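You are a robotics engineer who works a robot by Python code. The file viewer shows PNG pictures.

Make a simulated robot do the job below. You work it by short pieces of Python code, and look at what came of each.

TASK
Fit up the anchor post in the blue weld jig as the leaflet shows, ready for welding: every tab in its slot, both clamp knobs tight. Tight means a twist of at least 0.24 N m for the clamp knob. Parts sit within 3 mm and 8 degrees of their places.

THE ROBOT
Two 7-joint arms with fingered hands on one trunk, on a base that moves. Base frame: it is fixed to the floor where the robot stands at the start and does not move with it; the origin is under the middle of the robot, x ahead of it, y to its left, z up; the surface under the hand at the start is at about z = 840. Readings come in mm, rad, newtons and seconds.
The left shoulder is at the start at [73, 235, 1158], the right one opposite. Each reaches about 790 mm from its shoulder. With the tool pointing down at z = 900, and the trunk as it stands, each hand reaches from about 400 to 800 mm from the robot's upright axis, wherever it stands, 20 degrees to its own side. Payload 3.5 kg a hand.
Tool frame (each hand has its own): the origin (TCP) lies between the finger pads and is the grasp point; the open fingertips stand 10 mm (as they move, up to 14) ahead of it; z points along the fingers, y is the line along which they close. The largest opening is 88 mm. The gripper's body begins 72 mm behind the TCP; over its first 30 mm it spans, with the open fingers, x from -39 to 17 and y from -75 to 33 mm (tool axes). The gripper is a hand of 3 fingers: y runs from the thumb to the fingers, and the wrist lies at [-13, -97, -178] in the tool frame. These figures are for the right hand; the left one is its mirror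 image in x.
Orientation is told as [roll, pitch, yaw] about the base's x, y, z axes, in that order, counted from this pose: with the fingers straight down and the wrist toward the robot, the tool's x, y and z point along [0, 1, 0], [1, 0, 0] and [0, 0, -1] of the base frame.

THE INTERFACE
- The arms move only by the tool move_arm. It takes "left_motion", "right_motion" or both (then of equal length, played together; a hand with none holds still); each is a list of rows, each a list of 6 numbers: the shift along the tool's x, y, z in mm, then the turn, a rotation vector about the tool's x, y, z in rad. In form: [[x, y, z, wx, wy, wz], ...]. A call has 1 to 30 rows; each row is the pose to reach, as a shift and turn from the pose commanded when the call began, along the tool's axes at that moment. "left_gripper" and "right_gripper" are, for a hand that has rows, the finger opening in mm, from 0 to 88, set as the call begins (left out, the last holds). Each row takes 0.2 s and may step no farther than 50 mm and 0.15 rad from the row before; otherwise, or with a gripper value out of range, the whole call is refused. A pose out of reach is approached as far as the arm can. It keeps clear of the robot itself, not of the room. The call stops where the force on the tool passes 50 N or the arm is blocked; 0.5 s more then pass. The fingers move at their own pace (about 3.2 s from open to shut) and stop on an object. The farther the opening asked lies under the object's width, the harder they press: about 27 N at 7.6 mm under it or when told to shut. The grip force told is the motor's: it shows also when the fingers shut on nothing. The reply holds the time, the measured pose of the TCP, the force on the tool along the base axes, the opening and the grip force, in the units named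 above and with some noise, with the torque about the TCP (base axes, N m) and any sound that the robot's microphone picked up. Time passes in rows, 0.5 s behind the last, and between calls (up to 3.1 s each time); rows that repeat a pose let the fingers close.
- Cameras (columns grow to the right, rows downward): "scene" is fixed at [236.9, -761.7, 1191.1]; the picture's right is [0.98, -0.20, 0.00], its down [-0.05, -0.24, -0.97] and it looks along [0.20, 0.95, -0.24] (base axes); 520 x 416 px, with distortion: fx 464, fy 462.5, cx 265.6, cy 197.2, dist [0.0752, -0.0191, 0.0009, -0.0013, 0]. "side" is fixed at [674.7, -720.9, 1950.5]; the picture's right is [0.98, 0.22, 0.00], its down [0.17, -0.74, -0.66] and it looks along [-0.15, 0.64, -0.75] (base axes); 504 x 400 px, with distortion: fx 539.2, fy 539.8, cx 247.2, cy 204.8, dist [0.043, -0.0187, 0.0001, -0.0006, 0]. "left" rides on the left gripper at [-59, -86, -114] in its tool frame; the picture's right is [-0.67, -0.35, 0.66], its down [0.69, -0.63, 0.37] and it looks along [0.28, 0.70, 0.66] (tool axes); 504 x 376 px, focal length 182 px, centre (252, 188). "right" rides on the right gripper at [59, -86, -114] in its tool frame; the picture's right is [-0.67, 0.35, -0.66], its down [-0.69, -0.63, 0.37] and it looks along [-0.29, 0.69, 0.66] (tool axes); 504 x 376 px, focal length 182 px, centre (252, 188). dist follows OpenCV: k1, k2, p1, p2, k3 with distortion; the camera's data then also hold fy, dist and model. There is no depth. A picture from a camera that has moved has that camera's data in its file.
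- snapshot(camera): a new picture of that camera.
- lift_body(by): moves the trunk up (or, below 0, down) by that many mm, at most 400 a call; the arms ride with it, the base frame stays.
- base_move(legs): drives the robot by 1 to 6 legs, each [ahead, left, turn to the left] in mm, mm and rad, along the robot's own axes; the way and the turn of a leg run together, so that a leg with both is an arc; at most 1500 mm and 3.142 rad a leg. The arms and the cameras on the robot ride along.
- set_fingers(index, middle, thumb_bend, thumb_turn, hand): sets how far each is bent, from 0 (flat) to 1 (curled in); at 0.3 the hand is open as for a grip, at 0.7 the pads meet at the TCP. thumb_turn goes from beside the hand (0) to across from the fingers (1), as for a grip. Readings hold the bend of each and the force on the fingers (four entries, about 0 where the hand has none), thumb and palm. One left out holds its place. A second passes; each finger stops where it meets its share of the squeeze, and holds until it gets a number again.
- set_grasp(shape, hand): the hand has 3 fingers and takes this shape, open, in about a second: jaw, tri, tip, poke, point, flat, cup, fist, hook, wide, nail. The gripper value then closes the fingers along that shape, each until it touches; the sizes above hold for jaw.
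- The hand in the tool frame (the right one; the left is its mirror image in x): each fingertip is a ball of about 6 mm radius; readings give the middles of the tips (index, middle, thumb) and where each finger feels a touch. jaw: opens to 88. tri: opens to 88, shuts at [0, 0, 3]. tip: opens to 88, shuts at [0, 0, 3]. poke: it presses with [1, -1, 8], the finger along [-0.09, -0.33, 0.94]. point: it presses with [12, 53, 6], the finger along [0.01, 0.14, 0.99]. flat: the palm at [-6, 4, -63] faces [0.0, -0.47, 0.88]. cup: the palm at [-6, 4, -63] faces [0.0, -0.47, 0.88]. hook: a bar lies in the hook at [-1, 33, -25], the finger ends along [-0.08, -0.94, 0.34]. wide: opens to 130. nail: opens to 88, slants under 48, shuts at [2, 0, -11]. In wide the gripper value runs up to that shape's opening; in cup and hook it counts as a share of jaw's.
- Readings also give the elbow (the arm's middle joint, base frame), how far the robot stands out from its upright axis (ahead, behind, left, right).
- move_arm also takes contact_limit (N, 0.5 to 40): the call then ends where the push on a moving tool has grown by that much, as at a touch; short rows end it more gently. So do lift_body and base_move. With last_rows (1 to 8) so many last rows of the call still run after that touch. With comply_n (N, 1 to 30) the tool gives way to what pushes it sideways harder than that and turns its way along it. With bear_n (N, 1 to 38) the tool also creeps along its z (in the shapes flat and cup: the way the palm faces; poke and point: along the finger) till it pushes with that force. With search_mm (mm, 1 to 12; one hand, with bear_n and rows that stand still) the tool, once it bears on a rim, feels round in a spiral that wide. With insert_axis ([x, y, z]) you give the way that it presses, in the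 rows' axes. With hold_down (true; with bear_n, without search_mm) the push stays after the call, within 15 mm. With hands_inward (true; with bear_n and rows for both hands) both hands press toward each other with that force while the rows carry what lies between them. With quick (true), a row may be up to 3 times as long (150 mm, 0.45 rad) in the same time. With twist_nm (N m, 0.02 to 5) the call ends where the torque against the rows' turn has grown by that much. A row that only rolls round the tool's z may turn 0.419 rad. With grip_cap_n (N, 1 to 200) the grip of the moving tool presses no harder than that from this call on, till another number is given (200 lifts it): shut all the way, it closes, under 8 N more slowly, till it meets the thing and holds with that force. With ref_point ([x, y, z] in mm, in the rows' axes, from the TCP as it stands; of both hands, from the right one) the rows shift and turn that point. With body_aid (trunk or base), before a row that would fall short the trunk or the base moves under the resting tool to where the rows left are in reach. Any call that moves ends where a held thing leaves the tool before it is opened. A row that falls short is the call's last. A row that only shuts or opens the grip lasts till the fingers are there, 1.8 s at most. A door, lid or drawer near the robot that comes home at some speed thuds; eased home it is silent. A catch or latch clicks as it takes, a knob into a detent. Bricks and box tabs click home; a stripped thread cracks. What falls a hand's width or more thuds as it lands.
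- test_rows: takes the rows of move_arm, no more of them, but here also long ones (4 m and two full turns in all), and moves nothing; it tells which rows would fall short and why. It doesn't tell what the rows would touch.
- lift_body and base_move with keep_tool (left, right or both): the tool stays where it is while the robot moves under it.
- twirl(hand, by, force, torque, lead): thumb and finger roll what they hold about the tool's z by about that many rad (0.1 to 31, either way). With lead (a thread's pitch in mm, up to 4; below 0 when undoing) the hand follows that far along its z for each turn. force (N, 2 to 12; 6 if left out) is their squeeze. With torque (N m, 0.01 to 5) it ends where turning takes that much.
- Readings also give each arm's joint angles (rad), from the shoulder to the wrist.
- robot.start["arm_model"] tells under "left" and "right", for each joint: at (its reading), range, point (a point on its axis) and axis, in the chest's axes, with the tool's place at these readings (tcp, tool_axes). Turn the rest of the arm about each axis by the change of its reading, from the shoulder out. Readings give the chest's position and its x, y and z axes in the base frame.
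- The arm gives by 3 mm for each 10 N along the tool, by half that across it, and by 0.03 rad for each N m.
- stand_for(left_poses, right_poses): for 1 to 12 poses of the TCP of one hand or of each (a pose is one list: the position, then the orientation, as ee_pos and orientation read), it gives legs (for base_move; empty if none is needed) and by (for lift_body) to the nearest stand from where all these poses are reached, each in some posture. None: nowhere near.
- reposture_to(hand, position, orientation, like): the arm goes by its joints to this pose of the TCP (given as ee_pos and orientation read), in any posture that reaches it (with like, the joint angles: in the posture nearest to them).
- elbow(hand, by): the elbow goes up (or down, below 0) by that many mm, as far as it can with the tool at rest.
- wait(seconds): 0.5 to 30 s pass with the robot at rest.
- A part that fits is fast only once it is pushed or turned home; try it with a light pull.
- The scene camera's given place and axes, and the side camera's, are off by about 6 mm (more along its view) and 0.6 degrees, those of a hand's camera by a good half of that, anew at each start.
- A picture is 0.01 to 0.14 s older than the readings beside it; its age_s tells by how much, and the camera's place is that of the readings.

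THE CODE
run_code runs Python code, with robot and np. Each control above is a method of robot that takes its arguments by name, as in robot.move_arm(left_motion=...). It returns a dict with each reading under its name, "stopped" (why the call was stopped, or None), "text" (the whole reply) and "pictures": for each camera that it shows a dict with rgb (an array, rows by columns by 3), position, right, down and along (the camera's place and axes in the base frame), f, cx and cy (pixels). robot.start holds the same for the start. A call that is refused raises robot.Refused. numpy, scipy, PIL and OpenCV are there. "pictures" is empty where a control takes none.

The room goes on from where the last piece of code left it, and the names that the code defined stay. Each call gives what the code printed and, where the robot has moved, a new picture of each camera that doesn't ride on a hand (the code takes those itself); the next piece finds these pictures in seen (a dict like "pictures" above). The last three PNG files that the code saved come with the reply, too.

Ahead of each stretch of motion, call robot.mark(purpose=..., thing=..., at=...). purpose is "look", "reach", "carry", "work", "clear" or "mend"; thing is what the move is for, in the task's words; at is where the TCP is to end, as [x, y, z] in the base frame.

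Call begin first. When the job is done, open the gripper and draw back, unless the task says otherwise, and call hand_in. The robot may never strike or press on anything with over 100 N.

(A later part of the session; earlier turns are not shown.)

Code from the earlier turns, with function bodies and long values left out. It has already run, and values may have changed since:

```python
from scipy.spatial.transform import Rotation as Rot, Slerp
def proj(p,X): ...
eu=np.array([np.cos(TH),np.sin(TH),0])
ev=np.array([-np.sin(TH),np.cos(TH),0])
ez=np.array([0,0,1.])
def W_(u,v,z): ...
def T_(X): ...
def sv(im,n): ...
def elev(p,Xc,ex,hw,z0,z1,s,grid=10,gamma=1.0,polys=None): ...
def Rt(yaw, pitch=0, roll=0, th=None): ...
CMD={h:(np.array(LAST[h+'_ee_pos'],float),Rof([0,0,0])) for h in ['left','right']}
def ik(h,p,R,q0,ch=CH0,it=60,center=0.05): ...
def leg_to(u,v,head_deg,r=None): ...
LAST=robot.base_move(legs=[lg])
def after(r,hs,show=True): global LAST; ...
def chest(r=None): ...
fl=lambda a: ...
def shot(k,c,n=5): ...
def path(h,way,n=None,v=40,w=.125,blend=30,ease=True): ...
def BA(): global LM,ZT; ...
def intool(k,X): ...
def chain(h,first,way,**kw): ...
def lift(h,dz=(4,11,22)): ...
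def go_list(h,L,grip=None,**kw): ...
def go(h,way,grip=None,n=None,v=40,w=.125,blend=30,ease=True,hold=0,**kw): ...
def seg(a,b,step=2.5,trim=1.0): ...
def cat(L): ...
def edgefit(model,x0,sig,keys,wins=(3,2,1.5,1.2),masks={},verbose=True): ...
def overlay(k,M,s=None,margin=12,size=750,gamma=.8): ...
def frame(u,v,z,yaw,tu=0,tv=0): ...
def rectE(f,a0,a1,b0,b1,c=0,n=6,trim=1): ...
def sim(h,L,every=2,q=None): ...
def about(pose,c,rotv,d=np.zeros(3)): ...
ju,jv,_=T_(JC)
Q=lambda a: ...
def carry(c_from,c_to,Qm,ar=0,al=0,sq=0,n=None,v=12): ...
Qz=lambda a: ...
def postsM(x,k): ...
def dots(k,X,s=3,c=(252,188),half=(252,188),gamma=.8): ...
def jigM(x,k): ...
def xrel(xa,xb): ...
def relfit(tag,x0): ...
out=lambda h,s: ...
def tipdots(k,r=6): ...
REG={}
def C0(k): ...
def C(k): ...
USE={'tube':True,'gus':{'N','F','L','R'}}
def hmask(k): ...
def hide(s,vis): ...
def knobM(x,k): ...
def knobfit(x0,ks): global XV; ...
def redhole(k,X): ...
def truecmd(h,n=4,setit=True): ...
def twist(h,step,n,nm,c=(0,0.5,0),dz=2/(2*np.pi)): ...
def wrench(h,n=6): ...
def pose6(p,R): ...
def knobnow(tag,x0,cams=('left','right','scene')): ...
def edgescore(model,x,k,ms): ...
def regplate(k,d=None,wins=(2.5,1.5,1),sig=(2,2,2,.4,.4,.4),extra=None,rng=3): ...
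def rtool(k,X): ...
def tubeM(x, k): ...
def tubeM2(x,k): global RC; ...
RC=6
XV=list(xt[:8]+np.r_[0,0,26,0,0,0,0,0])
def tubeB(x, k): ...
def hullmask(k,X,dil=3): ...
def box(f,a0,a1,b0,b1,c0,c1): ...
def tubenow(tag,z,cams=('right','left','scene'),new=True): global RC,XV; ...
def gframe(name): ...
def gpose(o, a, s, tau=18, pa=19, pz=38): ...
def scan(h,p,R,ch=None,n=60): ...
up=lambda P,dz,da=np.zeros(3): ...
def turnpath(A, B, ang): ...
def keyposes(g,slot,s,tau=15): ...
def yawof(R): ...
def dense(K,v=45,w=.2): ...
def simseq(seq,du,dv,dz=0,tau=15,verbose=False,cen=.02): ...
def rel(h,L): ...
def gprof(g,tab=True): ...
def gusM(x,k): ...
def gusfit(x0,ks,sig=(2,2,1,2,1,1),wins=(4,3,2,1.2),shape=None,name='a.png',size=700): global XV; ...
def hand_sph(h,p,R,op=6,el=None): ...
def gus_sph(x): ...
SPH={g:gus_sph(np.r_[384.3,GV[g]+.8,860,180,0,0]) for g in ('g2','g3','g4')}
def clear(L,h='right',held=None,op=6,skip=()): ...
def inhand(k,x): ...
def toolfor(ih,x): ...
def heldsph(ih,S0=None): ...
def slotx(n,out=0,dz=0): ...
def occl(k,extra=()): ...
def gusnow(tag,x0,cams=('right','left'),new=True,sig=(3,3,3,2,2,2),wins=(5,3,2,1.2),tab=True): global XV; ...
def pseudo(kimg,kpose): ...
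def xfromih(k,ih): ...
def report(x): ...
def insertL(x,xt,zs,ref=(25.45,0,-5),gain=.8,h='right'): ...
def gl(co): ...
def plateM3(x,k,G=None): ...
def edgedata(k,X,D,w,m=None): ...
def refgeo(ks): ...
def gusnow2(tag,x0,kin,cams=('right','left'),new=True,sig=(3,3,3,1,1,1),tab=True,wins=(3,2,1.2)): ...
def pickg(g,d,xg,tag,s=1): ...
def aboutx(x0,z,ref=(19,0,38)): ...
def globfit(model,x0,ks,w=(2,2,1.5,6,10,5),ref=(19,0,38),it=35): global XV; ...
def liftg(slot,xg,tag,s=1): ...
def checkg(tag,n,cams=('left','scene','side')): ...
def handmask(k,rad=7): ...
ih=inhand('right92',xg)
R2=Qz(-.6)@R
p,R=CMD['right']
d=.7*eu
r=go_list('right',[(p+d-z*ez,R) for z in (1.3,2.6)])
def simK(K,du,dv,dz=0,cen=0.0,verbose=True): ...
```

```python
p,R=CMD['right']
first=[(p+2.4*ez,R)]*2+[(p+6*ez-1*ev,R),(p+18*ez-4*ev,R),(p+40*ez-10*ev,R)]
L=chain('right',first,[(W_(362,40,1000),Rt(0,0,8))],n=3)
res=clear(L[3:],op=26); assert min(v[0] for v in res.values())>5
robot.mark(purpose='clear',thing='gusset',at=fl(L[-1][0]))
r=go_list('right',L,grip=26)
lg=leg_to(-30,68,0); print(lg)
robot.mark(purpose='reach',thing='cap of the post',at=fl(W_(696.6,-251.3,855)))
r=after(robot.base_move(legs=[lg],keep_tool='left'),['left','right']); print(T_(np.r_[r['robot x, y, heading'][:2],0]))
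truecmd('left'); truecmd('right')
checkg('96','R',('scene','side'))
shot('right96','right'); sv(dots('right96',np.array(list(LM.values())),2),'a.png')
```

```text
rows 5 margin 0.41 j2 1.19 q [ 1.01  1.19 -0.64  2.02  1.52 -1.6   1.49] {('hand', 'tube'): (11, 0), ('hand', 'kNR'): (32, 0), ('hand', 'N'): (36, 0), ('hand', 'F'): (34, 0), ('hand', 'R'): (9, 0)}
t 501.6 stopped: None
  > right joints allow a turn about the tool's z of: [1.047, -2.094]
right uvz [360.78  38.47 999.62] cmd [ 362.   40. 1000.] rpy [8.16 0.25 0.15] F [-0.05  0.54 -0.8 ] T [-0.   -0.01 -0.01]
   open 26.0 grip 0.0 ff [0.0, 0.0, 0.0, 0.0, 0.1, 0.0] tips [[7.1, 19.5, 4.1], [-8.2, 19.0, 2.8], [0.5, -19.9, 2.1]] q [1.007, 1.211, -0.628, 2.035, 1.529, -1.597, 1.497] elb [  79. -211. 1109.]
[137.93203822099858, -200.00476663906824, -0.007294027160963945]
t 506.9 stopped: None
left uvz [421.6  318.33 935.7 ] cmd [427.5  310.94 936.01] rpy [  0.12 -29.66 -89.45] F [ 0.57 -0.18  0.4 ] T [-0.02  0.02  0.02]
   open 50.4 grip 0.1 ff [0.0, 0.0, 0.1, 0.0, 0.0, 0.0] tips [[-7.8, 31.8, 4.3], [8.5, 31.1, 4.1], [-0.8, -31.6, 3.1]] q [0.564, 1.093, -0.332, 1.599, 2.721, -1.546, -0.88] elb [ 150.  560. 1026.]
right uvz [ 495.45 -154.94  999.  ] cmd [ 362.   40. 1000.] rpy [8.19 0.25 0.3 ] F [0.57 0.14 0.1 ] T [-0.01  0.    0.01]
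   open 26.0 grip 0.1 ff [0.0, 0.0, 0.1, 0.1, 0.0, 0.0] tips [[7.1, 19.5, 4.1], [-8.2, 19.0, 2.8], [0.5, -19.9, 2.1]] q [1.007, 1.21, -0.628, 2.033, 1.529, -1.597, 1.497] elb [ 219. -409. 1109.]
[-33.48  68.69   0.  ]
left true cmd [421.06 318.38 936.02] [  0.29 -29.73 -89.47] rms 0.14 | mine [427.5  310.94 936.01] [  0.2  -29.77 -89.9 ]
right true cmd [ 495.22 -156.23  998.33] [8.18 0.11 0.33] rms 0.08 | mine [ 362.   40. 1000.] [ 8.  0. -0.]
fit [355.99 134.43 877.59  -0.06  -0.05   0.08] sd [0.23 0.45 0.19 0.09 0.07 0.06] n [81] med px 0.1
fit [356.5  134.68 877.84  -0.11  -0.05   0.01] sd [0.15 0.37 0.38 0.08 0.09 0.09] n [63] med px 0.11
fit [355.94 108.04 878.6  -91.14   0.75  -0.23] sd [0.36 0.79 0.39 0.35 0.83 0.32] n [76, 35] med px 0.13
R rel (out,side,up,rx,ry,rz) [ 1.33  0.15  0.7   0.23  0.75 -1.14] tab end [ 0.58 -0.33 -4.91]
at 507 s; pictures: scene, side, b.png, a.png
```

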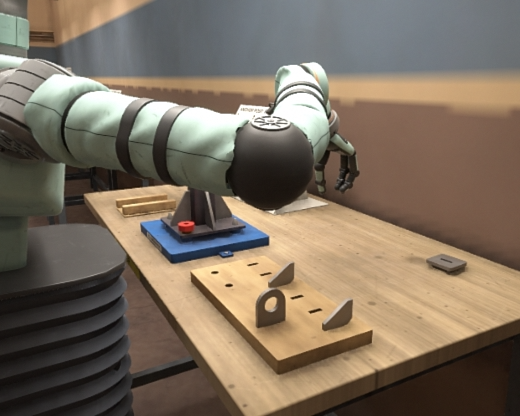

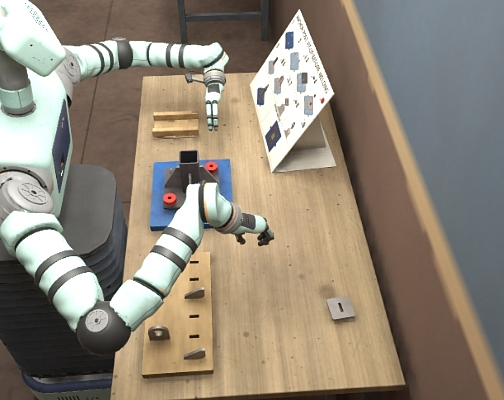

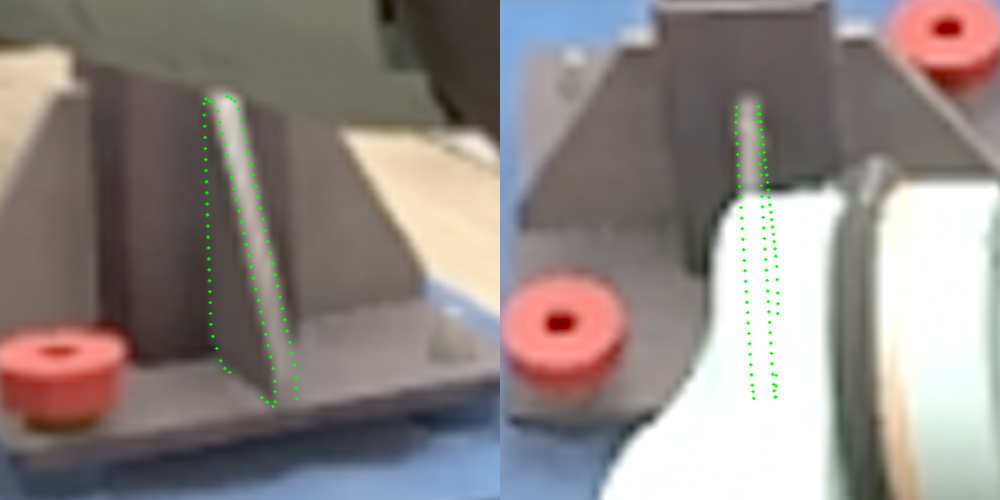

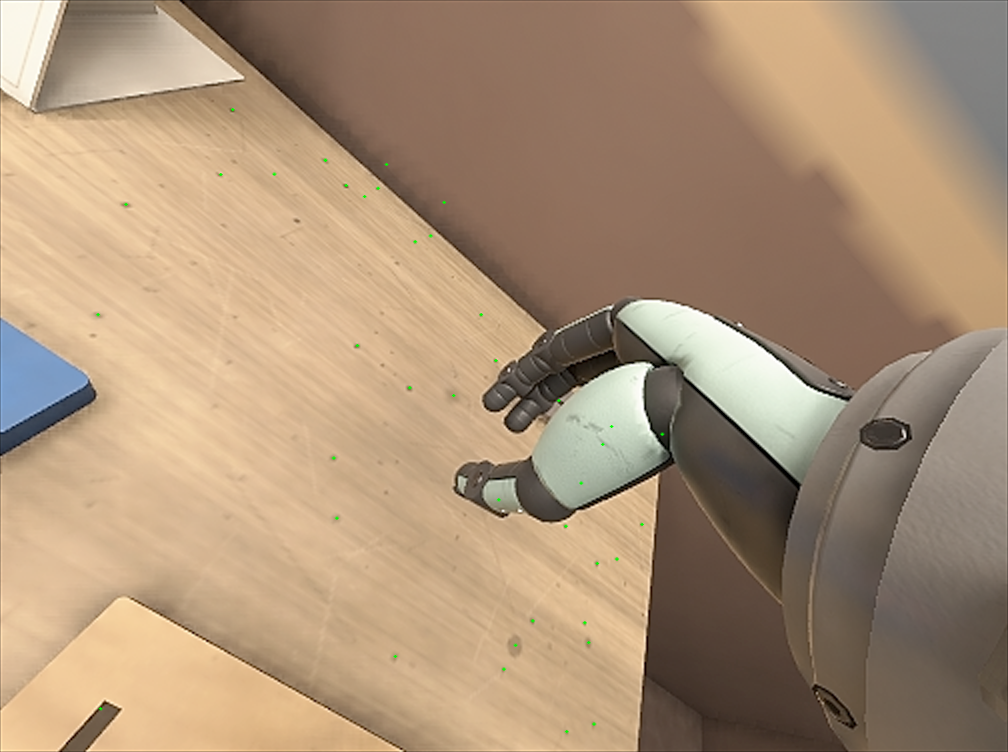

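```python
CS=np.array([27,6,11.5,3.3,21.5,15.])
CT={'plug':True}
def capM(x,k):
    f,R=frame(*x[:6]); f0,Rv=frame(*XV[:6]); c=(C(k)['position']-f0(0,0))@Rv; h,t,sl,sw,ph,pd=x[6:] if len(x)>6 else CS; L=[]
    if c[2]>0: L+=rectE(f,-h,h,-h,h,0,14,6)+rectE(f,-sw,sw,-sl,sl,0,(3,8))
    for a,b in((1,0),(0,1),(-1,0),(0,-1)):
        g=lambda w,s,z:f(a*w-b*s,b*w+a*s,z); dd=a*c[0]+b*c[1]
        if dd>27:
            L.append(seg(g(h,-h,-t),g(h,h,-t),14,6))
            if c[2]<=0: L.append(seg(g(h,-h,0),g(h,h,0),14,6))
            if CT['plug'] and (c[2]+6)/(dd-27)<1.3: L.append(seg(g(ph,-ph,-pd),g(ph,ph,-pd),10,5))
    return cat(L)
def partfit(model,x0,ks,sig,wins=(2,1.5,1),name='a.png',size=600):
    global XV
    XV=list(x0); x=edgefit(model,x0,sig,ks,wins=wins,masks={k:handmask(k) for k in ks if k[0]!='s'})
    if name: sv(np.hstack([overlay(k,model(x,k),size=min(size,1800//len(ks)),gamma=.7) for k in ks]),name)
    return x
for k in ('scene96','side96'): REG.pop(k,None)
xc=partfit(capM,np.r_[696.6,-251.3,855,6,0,0,CS],['scene96','side96'],[2,2,2,3,.05,.05,1,1.5,1,.5,1,2],name='b.png')
pre=(W_(xc[0],xc[1],893),Rt(xc[3]))
L=path('right',[(pre[0]+45*ez-15*eu,pre[1]),pre]); clear(L+[(pre[0]-40*ez,pre[1])],op=72)
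r=go_list('right',L,grip=70); print(T_(r['right_ee_pos']))
shot('right97','right')
x1=globfit(capM,xc[:6],['right97'],w=(4,4,.2,2,.1,.1),ref=(0,0,0),it=15)
xc2=partfit(capM,np.r_[x1,xc[6:]],['right97'],[2,2,.2,3,.2,.2,1,1.5,1,.5,.1,.1]); print(intool('right97',W_(*xc2[:3])))
```

```text
fit [ 697.75 -251.39  854.01    6.67    0.01    0.     26.9     0.13   12.16    3.08   21.26   13.24] sd [0.12 0.15 0.11 0.32 0.05 0.05 0.09 0.16 0.27 0.18 0.91 0.51] n [117, 98] med px 0.08
rows 10 margin 0.46 j2 1.19 q [ 1.25  0.62 -0.65  0.49  1.35 -0.99  0.15] {('hand', 'table'): (3, 9)}
t 509.2 stopped: None
  > right joints allow a turn about the tool's z of: [0.873, -0.175]
right uvz [ 699.87 -250.27  893.58] cmd [ 697.75 -251.39  893.  ] rpy [ 0.23 -0.01  6.65] F [-0.49 -0.58  0.7 ] T [-0.02 -0.02 -0.01]
   open 70.2 grip 0.0 ff [0.0, 0.0, 0.0, 0.0, 0.0, 0.0] tips [[6.9, 40.5, 2.8], [-7.6, 40.7, 2.8], [0.2, -41.7, 2.8]] q [1.253, 0.693, -0.653, 0.654, 1.361, -1.112, 0.283] elb [ 314. -277. 1079.]
[ 698.66 -249.57  892.1 ]
fit [ 699.09 -252.56  854.04    6.38    0.02    0.06   27.25    0.03   12.28    3.29   21.26   13.24] sd [0.14 0.11 0.2  0.25 0.19 0.19 0.09 0.27 0.14 0.1  0.1  0.1 ] n [59] med px 0.03
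[-2.35 -1.06 39.54]
at 509 s; pictures: scene, side, b.png, a.png
```

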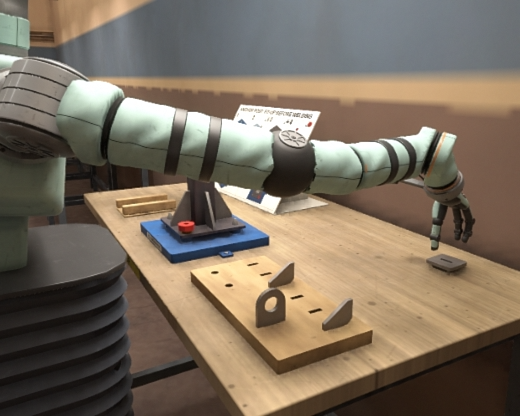

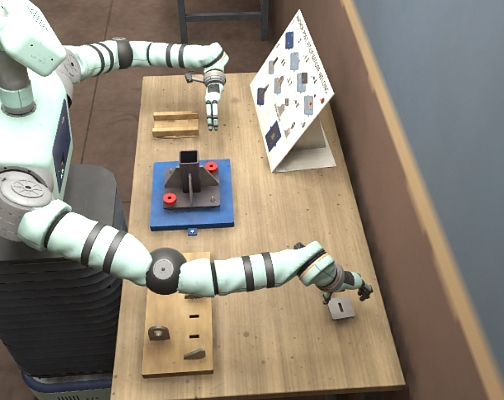

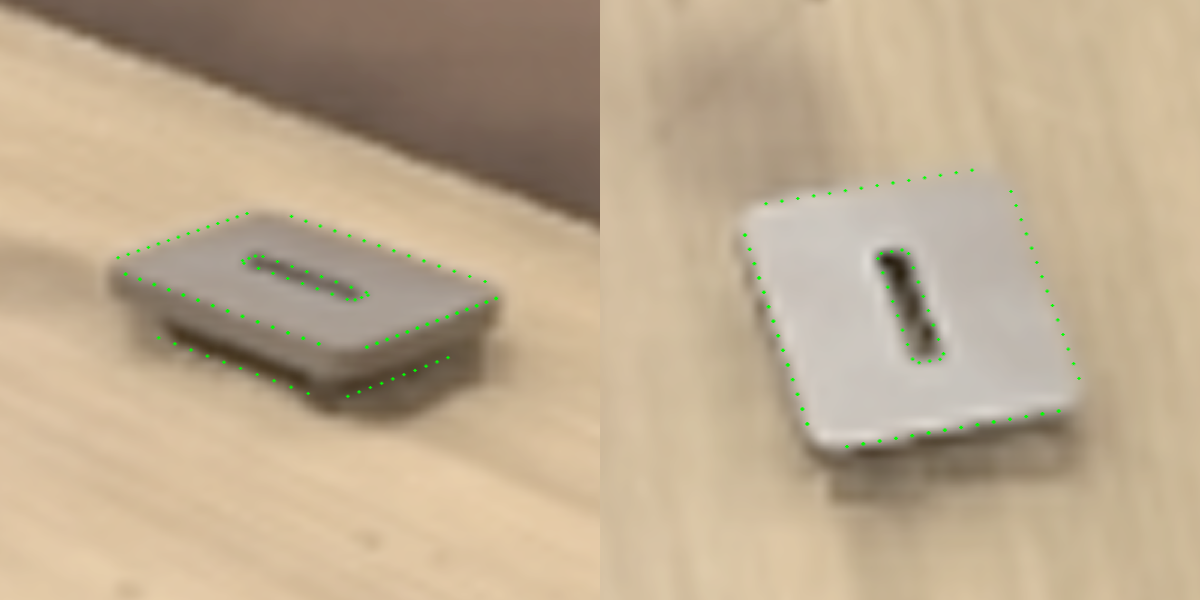

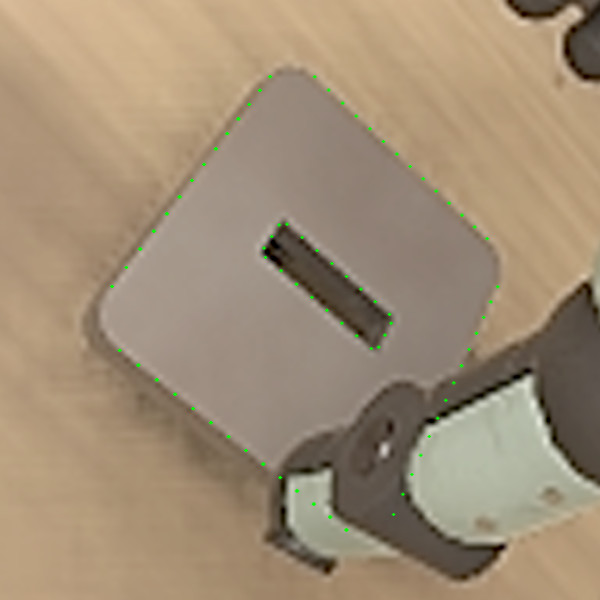

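```python
CS[:]=[27,6,12.3,3.3,21.5,14]
p,R=CMD['right']; tgt=p+R@np.array([-2.2,-.3,39.3])
r=go('right',[(tgt,Rt(6.4))],n=5); print(T_(r['right_ee_pos']))
shot('right98','right'); shot('scene98','scene',8)
def capT(x,k):
    f,R=frame(*x[:6]); return cat(rectE(f,-27,27,-27,27,0,14,6)+rectE(f,-3.3,3.3,-12.3,12.3,0,(3,8)))
x1=globfit(capT,xc2[:6],['right98'],w=(4,4,2,2,.1,.1),ref=(0,0,0),it=20)
x=partfit(capT,x1,['right98'],[2,2,2,3,.2,.2]); d=intool('right98',W_(*x[:3])); print(d)
sv(dots('scene98',tipdots('right98')[::3],12,proj(C('scene98'),W_(*xc[:3])),(40,28)),'b.png')
```

```text
t 511.2 stopped: None
  > right joints allow a turn about the tool's z of: [0.873, 0.0]
right uvz [ 695.05 -252.84  853.14] cmd [ 697.71 -253.61  853.7 ] rpy [ 0.17 -0.01  6.62] F [-0.1   0.03  0.3 ] T [ 0.01 -0.    0.02]
   open 70.2 grip 0.0 ff [0.0, 0.1, 0.1, 0.0, 0.1, 0.0] tips [[6.9, 40.5, 2.8], [-7.6, 40.7, 2.8], [0.2, -41.7, 2.8]] q [1.215, 0.653, -0.649, 0.588, 1.337, -1.018, 0.206] elb [ 309. -272. 1064.]
[ 696.84 -252.78  853.4 ]
fit [ 696.63 -251.68  853.04    6.47   -0.07    0.05] sd [0.35 0.13 0.47 0.34 0.2  0.19] n [29] med px 0.05
[0.97 1.71 0.09]
at 511 s; pictures: scene, side, a.png, b.png
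```

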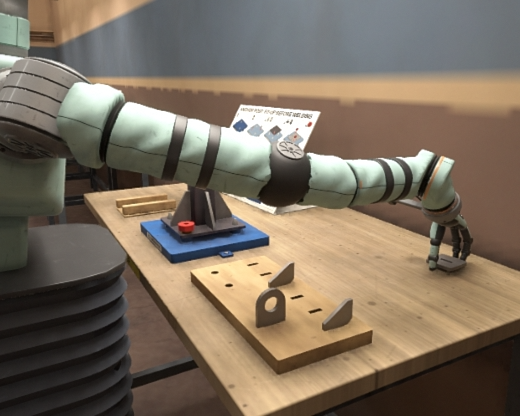

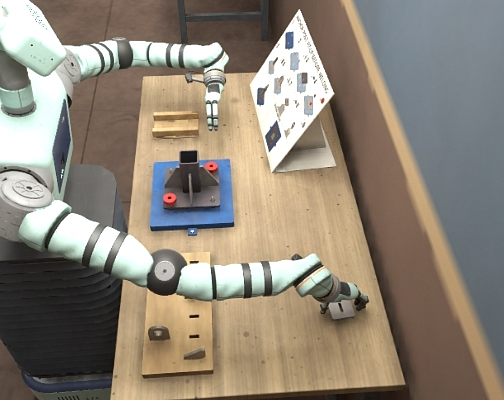

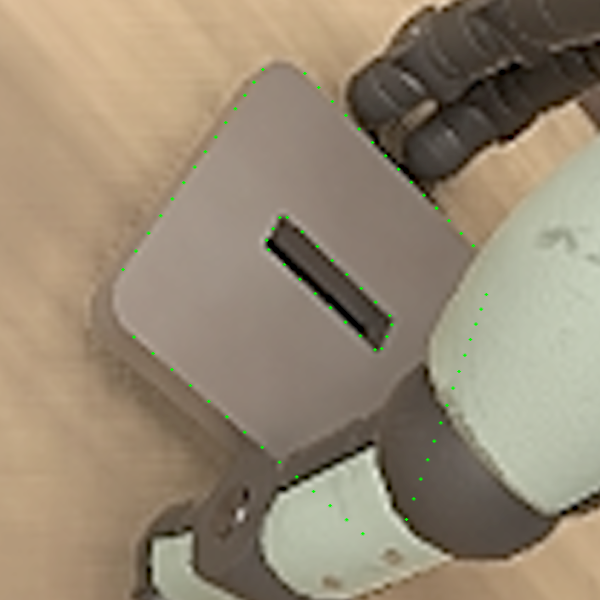

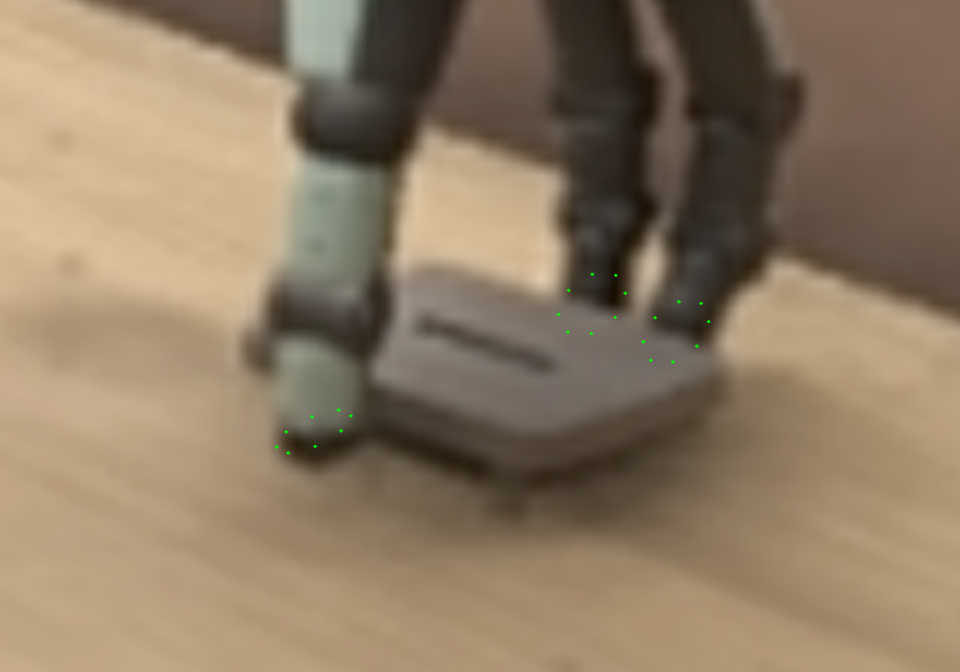

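```python
p,R=CMD['right']; tgt=p+R@np.array([.4,1.8,.4])
r=go_list('right',[(tgt,R)]*4,grip=0,grip_cap_n=12); ff=r['right_finger forces']
assert 44<r['right_opening']<56 and ff[4]>1
robot.mark(purpose='carry',thing='cap of the post',at=fl(W_(ju,jv,994)))
r=go_list('right',[CMD['right']]+lift('right',(2,6,13)))
shot('right99','right')
x1=globfit(capT,x+[0,0,13,0,0,0],['right99'],w=(4,4,3,3,4,4),ref=(0,0,0),it=40)
x=partfit(capT,x1,['right99'],[2,2,2,3,3,3]); ih=inhand('right99',x); print(ih[0],np.degrees(Rot.from_matrix(ih[1]).as_euler('xyz')))
```

```text
t 512.5 stopped: None
  > left_mean force: [0.32, -0.12, -0.18]
  > right_mean force: [0.24, -0.3, 0.13]
  > right_touch: [[7.5, 24.1, 2.6], [-7.8, 23.9, 2.1], [-0.1, -30.4, 2.4]]
  > right joints allow a turn about the tool's z of: [0.873, 0.0]
right uvz [ 698.05 -252.56  853.65] cmd [ 699.45 -253.01  853.3 ] rpy [0.17 0.06 6.61] F [-0.1   0.35 -0.6 ] T [ 0.02 -0.01  0.01]
   open 51.2 grip 12.1 ff [0.7, 1.0, 0.1, 0.0, 2.4, 0.0] tips [[6.7, 29.1, 2.5], [-8.0, 28.1, 3.3], [-0.1, -36.0, 2.8]] q [1.234, 0.634, -0.646, 0.536, 1.342, -1.005, 0.173] elb [ 315. -266. 1070.]
t 513.7 stopped: None
  > right_touch: [[6.7, 25.3, 3.1], [-6.7, 25.7, 2.9], [0.5, -29.0, 2.4]]
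  > right joints allow a turn about the tool's z of: [0.873, 0.0]
right uvz [ 698.84 -254.04  866.51] cmd [ 699.45 -253.01  866.3 ] rpy [0.19 0.06 6.66] F [ 0.47  0.17 -1.3 ] T [ 0.01 -0.01 -0.02]
   open 48.2 grip 12.1 ff [6.1, 5.0, 0.1, 0.0, 11.0, 0.1] tips [[6.7, 29.1, 2.5], [-7.7, 28.9, 2.7], [0.5, -32.7, 3.0]] q [1.237, 0.656, -0.642, 0.579, 1.344, -1.044, 0.208] elb [ 313. -272. 1072.]
fit [ 696.98 -252.95  867.96    6.79   -0.86    1.01] sd [0.86 0.27 1.19 0.37 0.86 0.8 ] n [24] med px 0.06
[ 1.3  -1.73 -1.44] [179.08  -1.04  89.88]
at 514 s; pictures: scene, side, a.png
```

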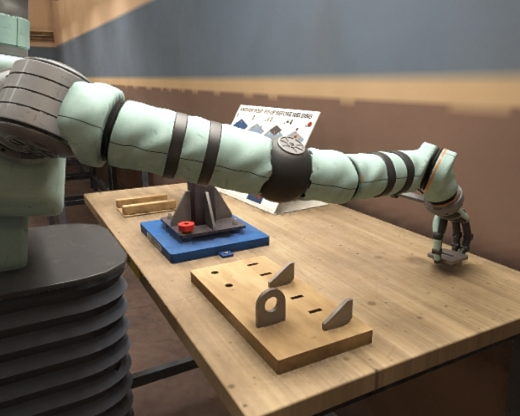

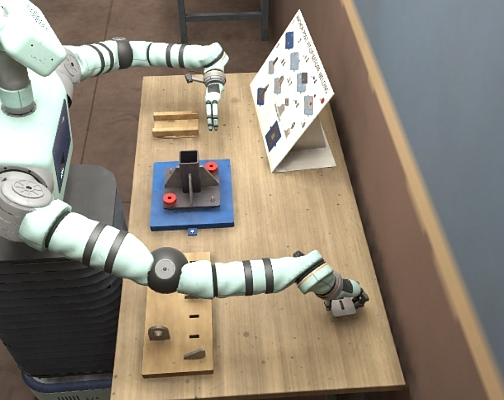

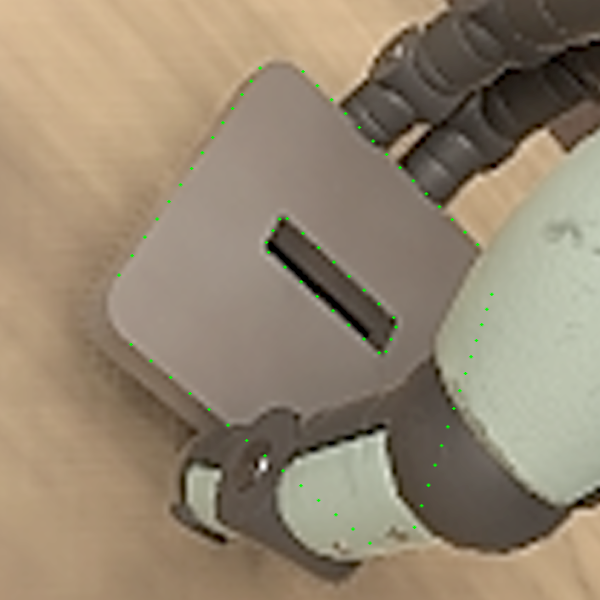

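```python
Hv=(W_(ju+1.8,jv+.6,1008),Rt(0))
L=path('right',[(W_(680,-235,930),Rt(6)),(W_(520,-50,1035),Rt(4)),(Hv[0]+27*ez+12*eu-12*ev,Rt(0)),Hv],v=32,blend=35)
res=clear(L,op=50); sim('right',L,5); assert min(v[0] for v in res.values())>5
r=go_list('right',L); print(T_(r['right_ee_pos']))
def capnow(tag,z,new=True):
    global XV,RC
    ks=[c_+tag for c_ in ('right','left','scene','side')]
    for k in ks:
        if new: shot(k,k[:-len(tag)])
        regplate(k,extra=occl(k),**({'wins':(2,1.2,1),'sig':(.5,.5,.5,.1,.1,.1)} if k[0]=='s' else {'sig':(2,2,2,.25,.25,.25)}))
    x0=xfromih(ks[0],ih); print('from the hold',x0); XV=list(x0)
    M={k:capM(x0,k) for k in ks}; RC=6; XV=[ju,jv,987.9,0,0,0,25,30]
    sv(np.vstack([np.hstack([overlay(k,cat([M[k],tubeM(XV,k)]),size=600,gamma=.7,margin=6) for k in kk]) for kk in (ks[:2],ks[2:])]),'a.png'); return x0
x0=capnow('100',1009)
```

```text
rows 21 margin 0.28 j2 0.90 q [ 1.77  0.43 -1.26  2.03  1.86 -2.26  2.72] {('hand', 'table'): (26, 0), ('hand', 'tube'): (11, 20)}
0 [ 1.24  0.66 -0.65  0.6   1.34 -1.07  0.25] 0.000 [ 315. -272. 1072.]
5 [ 1.17  0.87 -0.68  1.37  1.36 -1.49  0.95] 0.000 [ 286. -331. 1081.]
10 [ 1.3   0.88 -0.78  1.82  1.53 -1.9   1.6 ] 0.000 [ 301. -320. 1112.]
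15 [ 1.57  0.69 -1.05  2.04  1.76 -2.2   2.3 ] 0.000 [ 336. -245. 1159.]
20 [ 1.77  0.43 -1.26  2.03  1.86 -2.26  2.72] 0.000 [ 346. -152. 1187.]
t 519.0 stopped: None
  > right_touch: [[7.3, 25.1, 2.9], [-7.1, 25.4, 3.1], [-0.4, -29.3, 2.7]]
  > right joints allow a turn about the tool's z of: [0.698, -2.793]
right uvz [ 358.91  134.69 1007.75] cmd [ 357.59  134.97 1008.  ] rpy [-0.14  0.33  0.2 ] F [ 0.16  1.21 -2.8 ] T [-0.   -0.01 -0.01]
   open 48.1 grip 12.1 ff [6.1, 4.9, 0.0, 0.1, 10.9, 0.1] tips [[6.7, 29.1, 2.5], [-7.7, 28.9, 2.7], [0.5, -32.7, 3.0]] q [1.789, 0.443, -1.276, 2.039, 1.861, -2.218, 2.71] elb [ 347. -151. 1198.]
[ 358.63  133.58 1007.7 ]
fit [356.79 135.5  878.16  -0.19  -0.04   0.18] sd [0.05 0.08 0.15 0.05 0.1  0.09] n [92] med px 0.1
fit [355.   134.25 879.25  -0.19   0.2    0.09] sd [0.2  0.45 0.16 0.1  0.13 0.08] n [78] med px 0.09
fit [356.07 134.42 877.62  -0.05  -0.06   0.09] sd [0.23 0.45 0.19 0.09 0.07 0.06] n [81] med px 0.1
fit [356.13 134.62 878.01  -0.12  -0.03   0.05] sd [0.15 0.34 0.38 0.08 0.08 0.09] n [76] med px 0.1
from the hold [ 355.77  134.77 1008.94    0.53   -1.03    1.19]
at 519 s; pictures: scene, side, a.png
```

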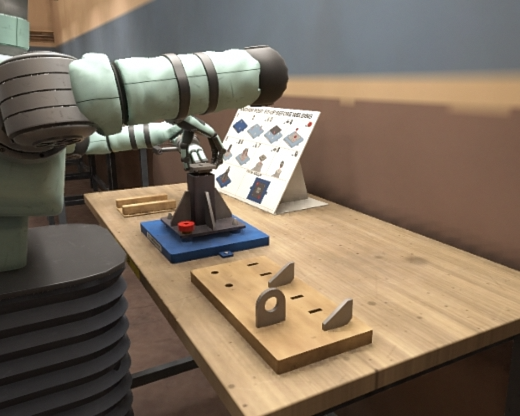

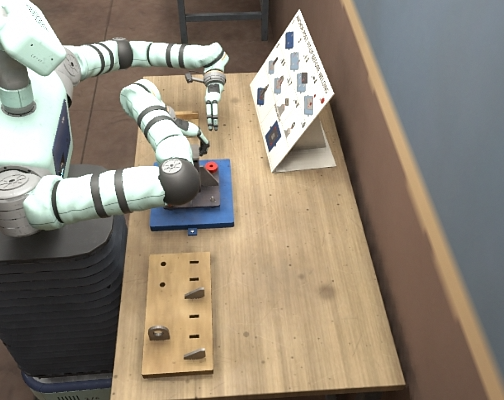

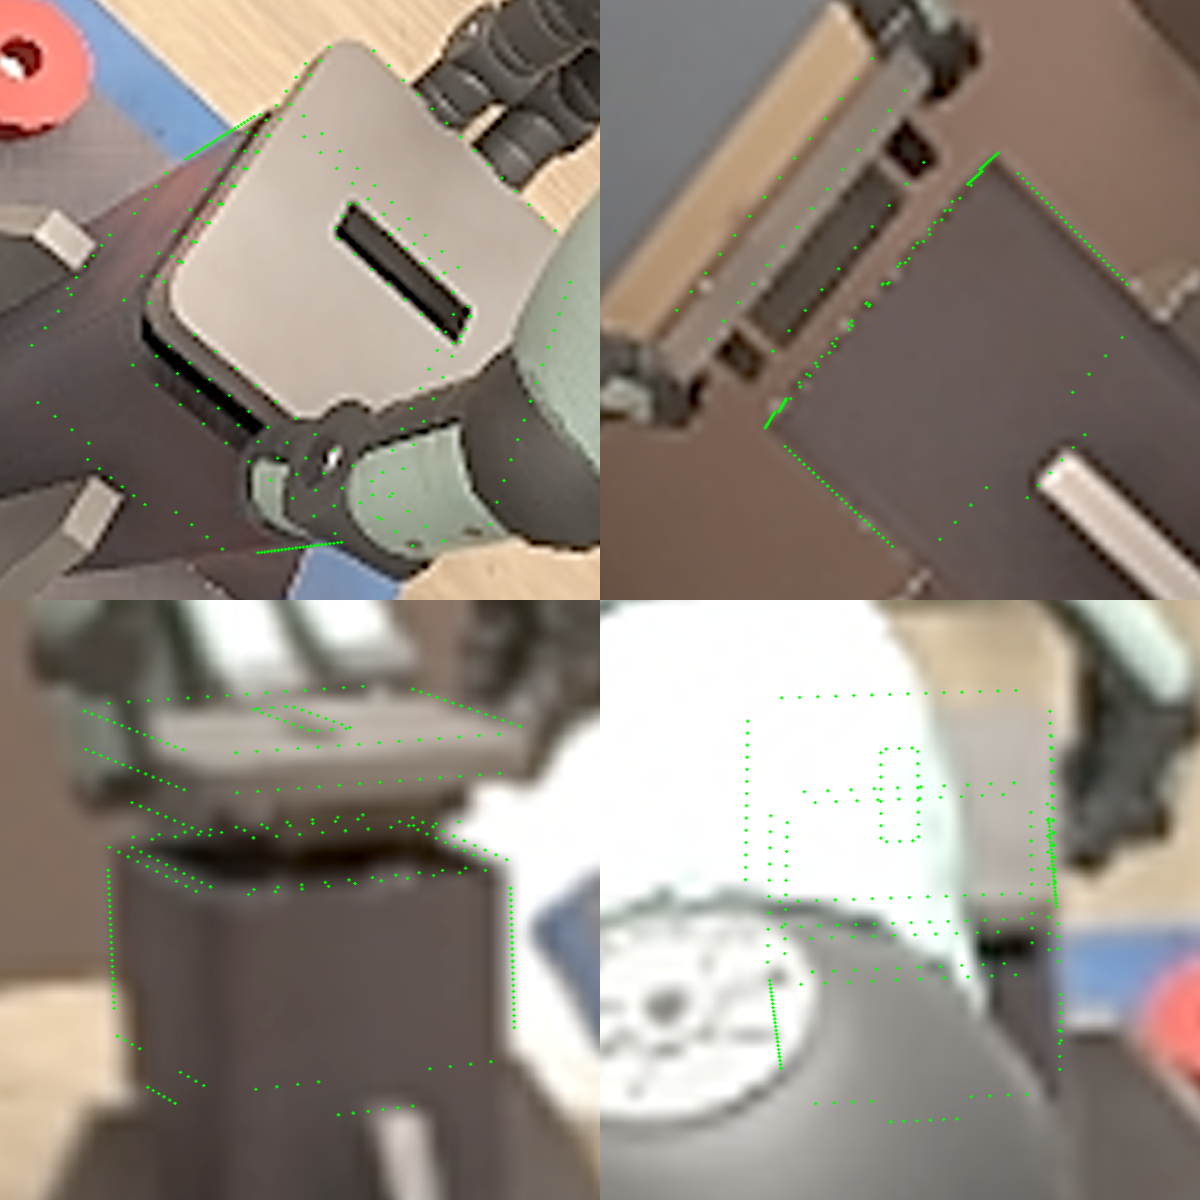

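```python
CT['plug']=False
ks=['right100','left100','scene100']
xc=partfit(capM,x0+[1.6,-1.1,-2.3,0,.5,-.5],ks,[2,2,2,2,2,2],name='b.png')
def tubeT(x,k):
    X,D=tubeM(np.r_[x[:6],24.8,30],k); keep=X[:,2]>x[2]-28; return X[keep],D[keep]
xtb=partfit(tubeT,[ju,jv,987.9,0,0,0],ks,[1,1,.5,.5,.2,.2],name='c.png',wins=(1.2,1))
print(xc-xtb)
sv(np.hstack([elev(C('left100'),W_(ju,jv+25,0),-eu,38,975,1015,10),elev(C('scene100'),W_(ju,jv-25,0),eu,38,975,1015,10)]),'a.png')
```

```text
fit [ 356.87  134.16 1007.08    0.28   -0.93    0.1 ] sd [0.11 0.05 0.08 0.22 0.17 0.19] n [44, 26, 80] med px 0.09
fit [355.74 134.28 988.04  -0.69  -0.02   0.26] sd [0.07 0.06 0.07 0.21 0.13 0.13] n [67, 128, 108] med px 0.17
[ 1.13 -0.12 19.04  0.97 -0.91 -0.16]
at 519 s; pictures: b.png, c.png, a.png
```

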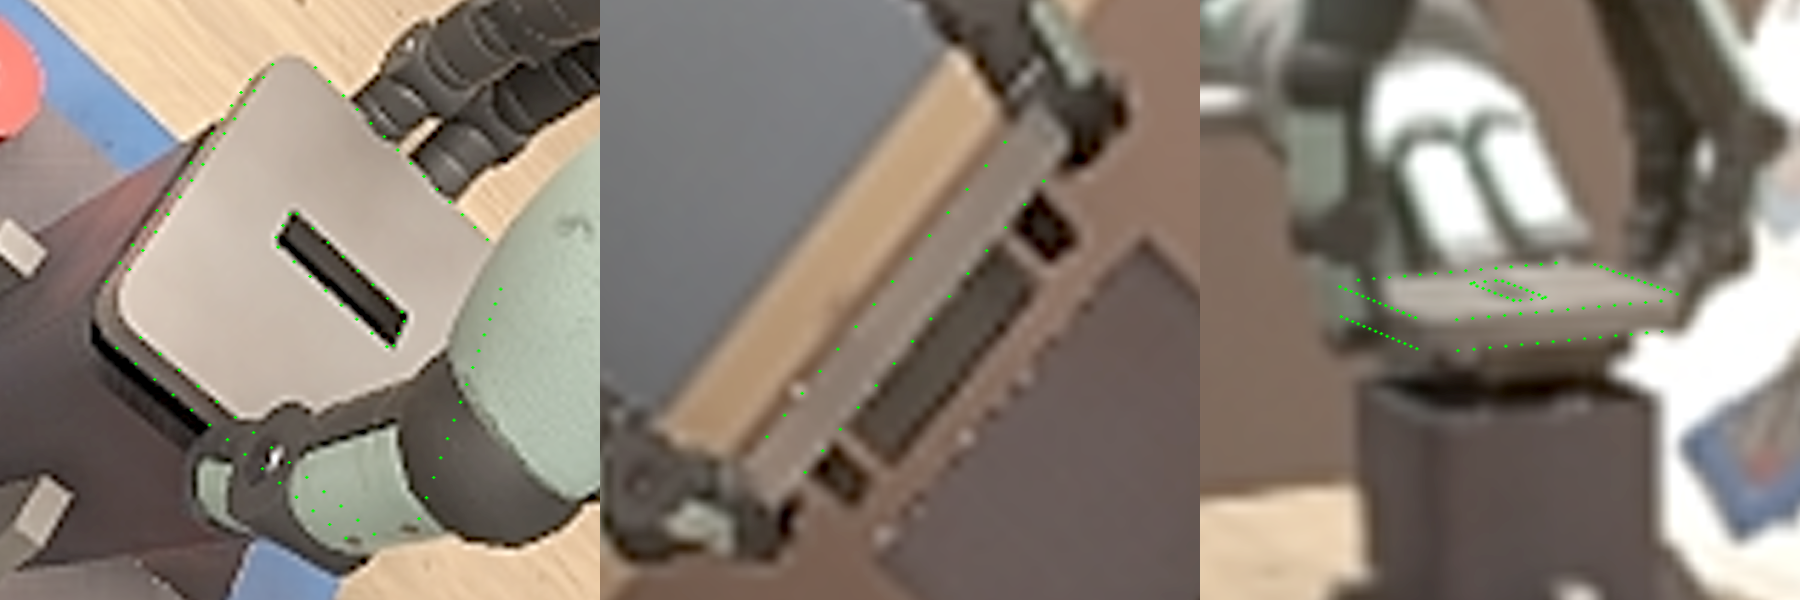

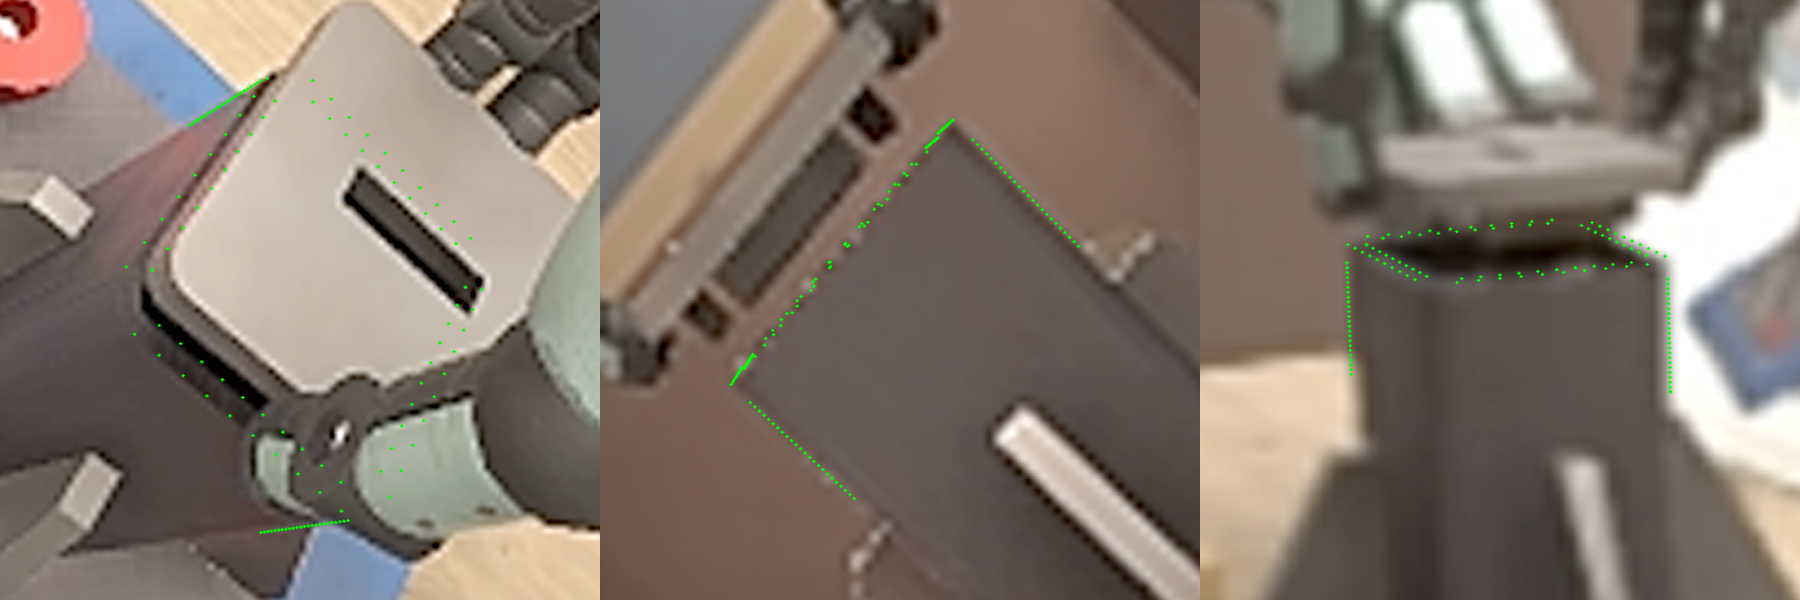

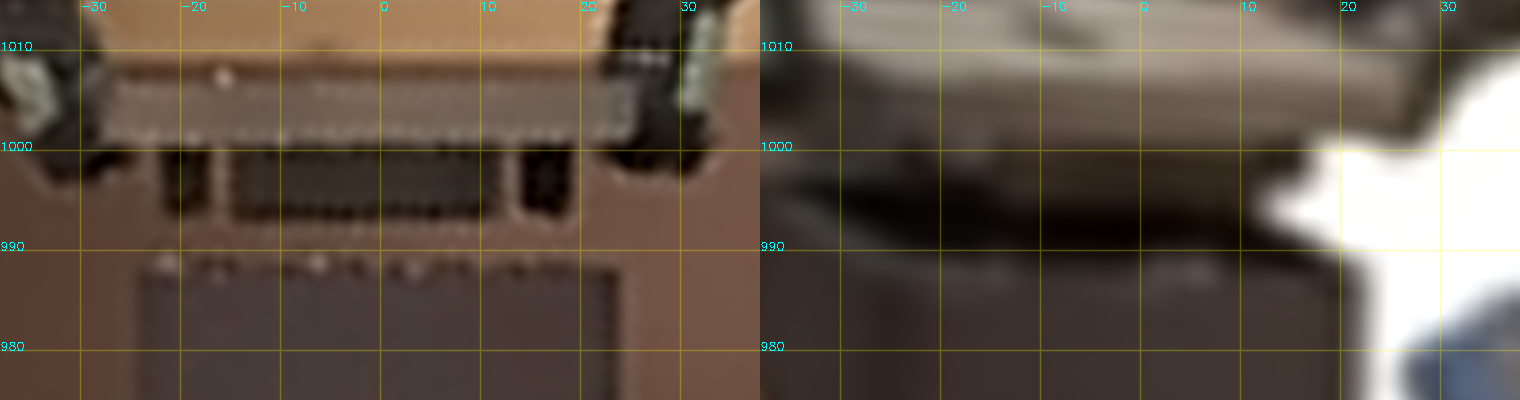

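```python
c=frame(*xc)[0](0,0,-14); w=np.radians(-.6)*ez+np.radians(.7)*eu
r=go_list('right',[about(CMD['right'],c,w,-1.2*eu+.3*ev-2.8*ez)])
def capnow(tag,x0,cams=('right','left','scene')):
    ks=[c_+tag for c_ in cams]
    for k in ks:
        shot(k,k[:-len(tag)]); regplate(k,extra=occl(k),**({'wins':(2,1.2,1),'sig':(.5,.5,.5,.1,.1,.1)} if k[0]=='s' else {'sig':(2,2,2,.25,.25,.25)}))
    if x0 is None: x0=xfromih(ks[0],ih); print('from the hold',x0)
    x=partfit(capM,x0,ks,[2,2,2,1,1,1]); print('cap - tube',x-xtb)
    sv(np.hstack([elev(C('left'+tag),W_(ju,jv+25,0),-eu,38,975,1015,10),elev(C('scene'+tag),W_(ju,jv-25,0),eu,38,975,1015,10)]),'b.png'); return x
ih=inhand('right100',xc)
xc=capnow('101',None)
```

```text
t 519.7 stopped: None
  > right_touch: [[6.8, 25.1, 3.6], [-6.4, 25.4, 2.7], [-0.2, -29.7, 3.5]]
  > right joints allow a turn about the tool's z of: [0.698, -2.967]
right uvz [ 356.49  133.84 1003.48] cmd [ 356.4   135.08 1005.21] rpy [ 0.58 -0.11 -0.69] F [ 1.08 -0.23 -1.8 ] T [-0.01  0.01  0.06]
   open 48.1 grip 12.1 ff [6.2, 4.9, 0.1, 0.1, 11.0, 0.0] tips [[6.7, 29.1, 2.5], [-7.7, 28.9, 2.7], [0.5, -32.7, 3.0]] q [1.791, 0.443, -1.286, 2.051, 1.852, -2.217, 2.74] elb [ 345. -155. 1197.]
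fit [355.83 135.11 876.52  -0.27   0.09   0.15] sd [0.05 0.08 0.15 0.05 0.1  0.09] n [90] med px 0.1
fit [353.41 132.91 880.01  -0.12   0.07   0.1 ] sd [0.21 0.5  0.17 0.11 0.14 0.09] n [75] med px 0.09
fit [356.07 134.42 877.61  -0.06  -0.05   0.09] sd [0.23 0.45 0.19 0.09 0.07 0.06] n [82] med px 0.1
from the hold [ 355.49  134.01 1004.43   -0.54   -0.34   -0.3 ]
fit [ 355.44  134.02 1004.64   -0.46   -0.3    -0.48] sd [0.1  0.05 0.07 0.21 0.16 0.2 ] n [44, 28, 84] med px 0.1
cap - tube [-0.3  -0.26 16.6   0.23 -0.28 -0.74]
at 520 s; pictures: scene, side, a.png, b.png
```

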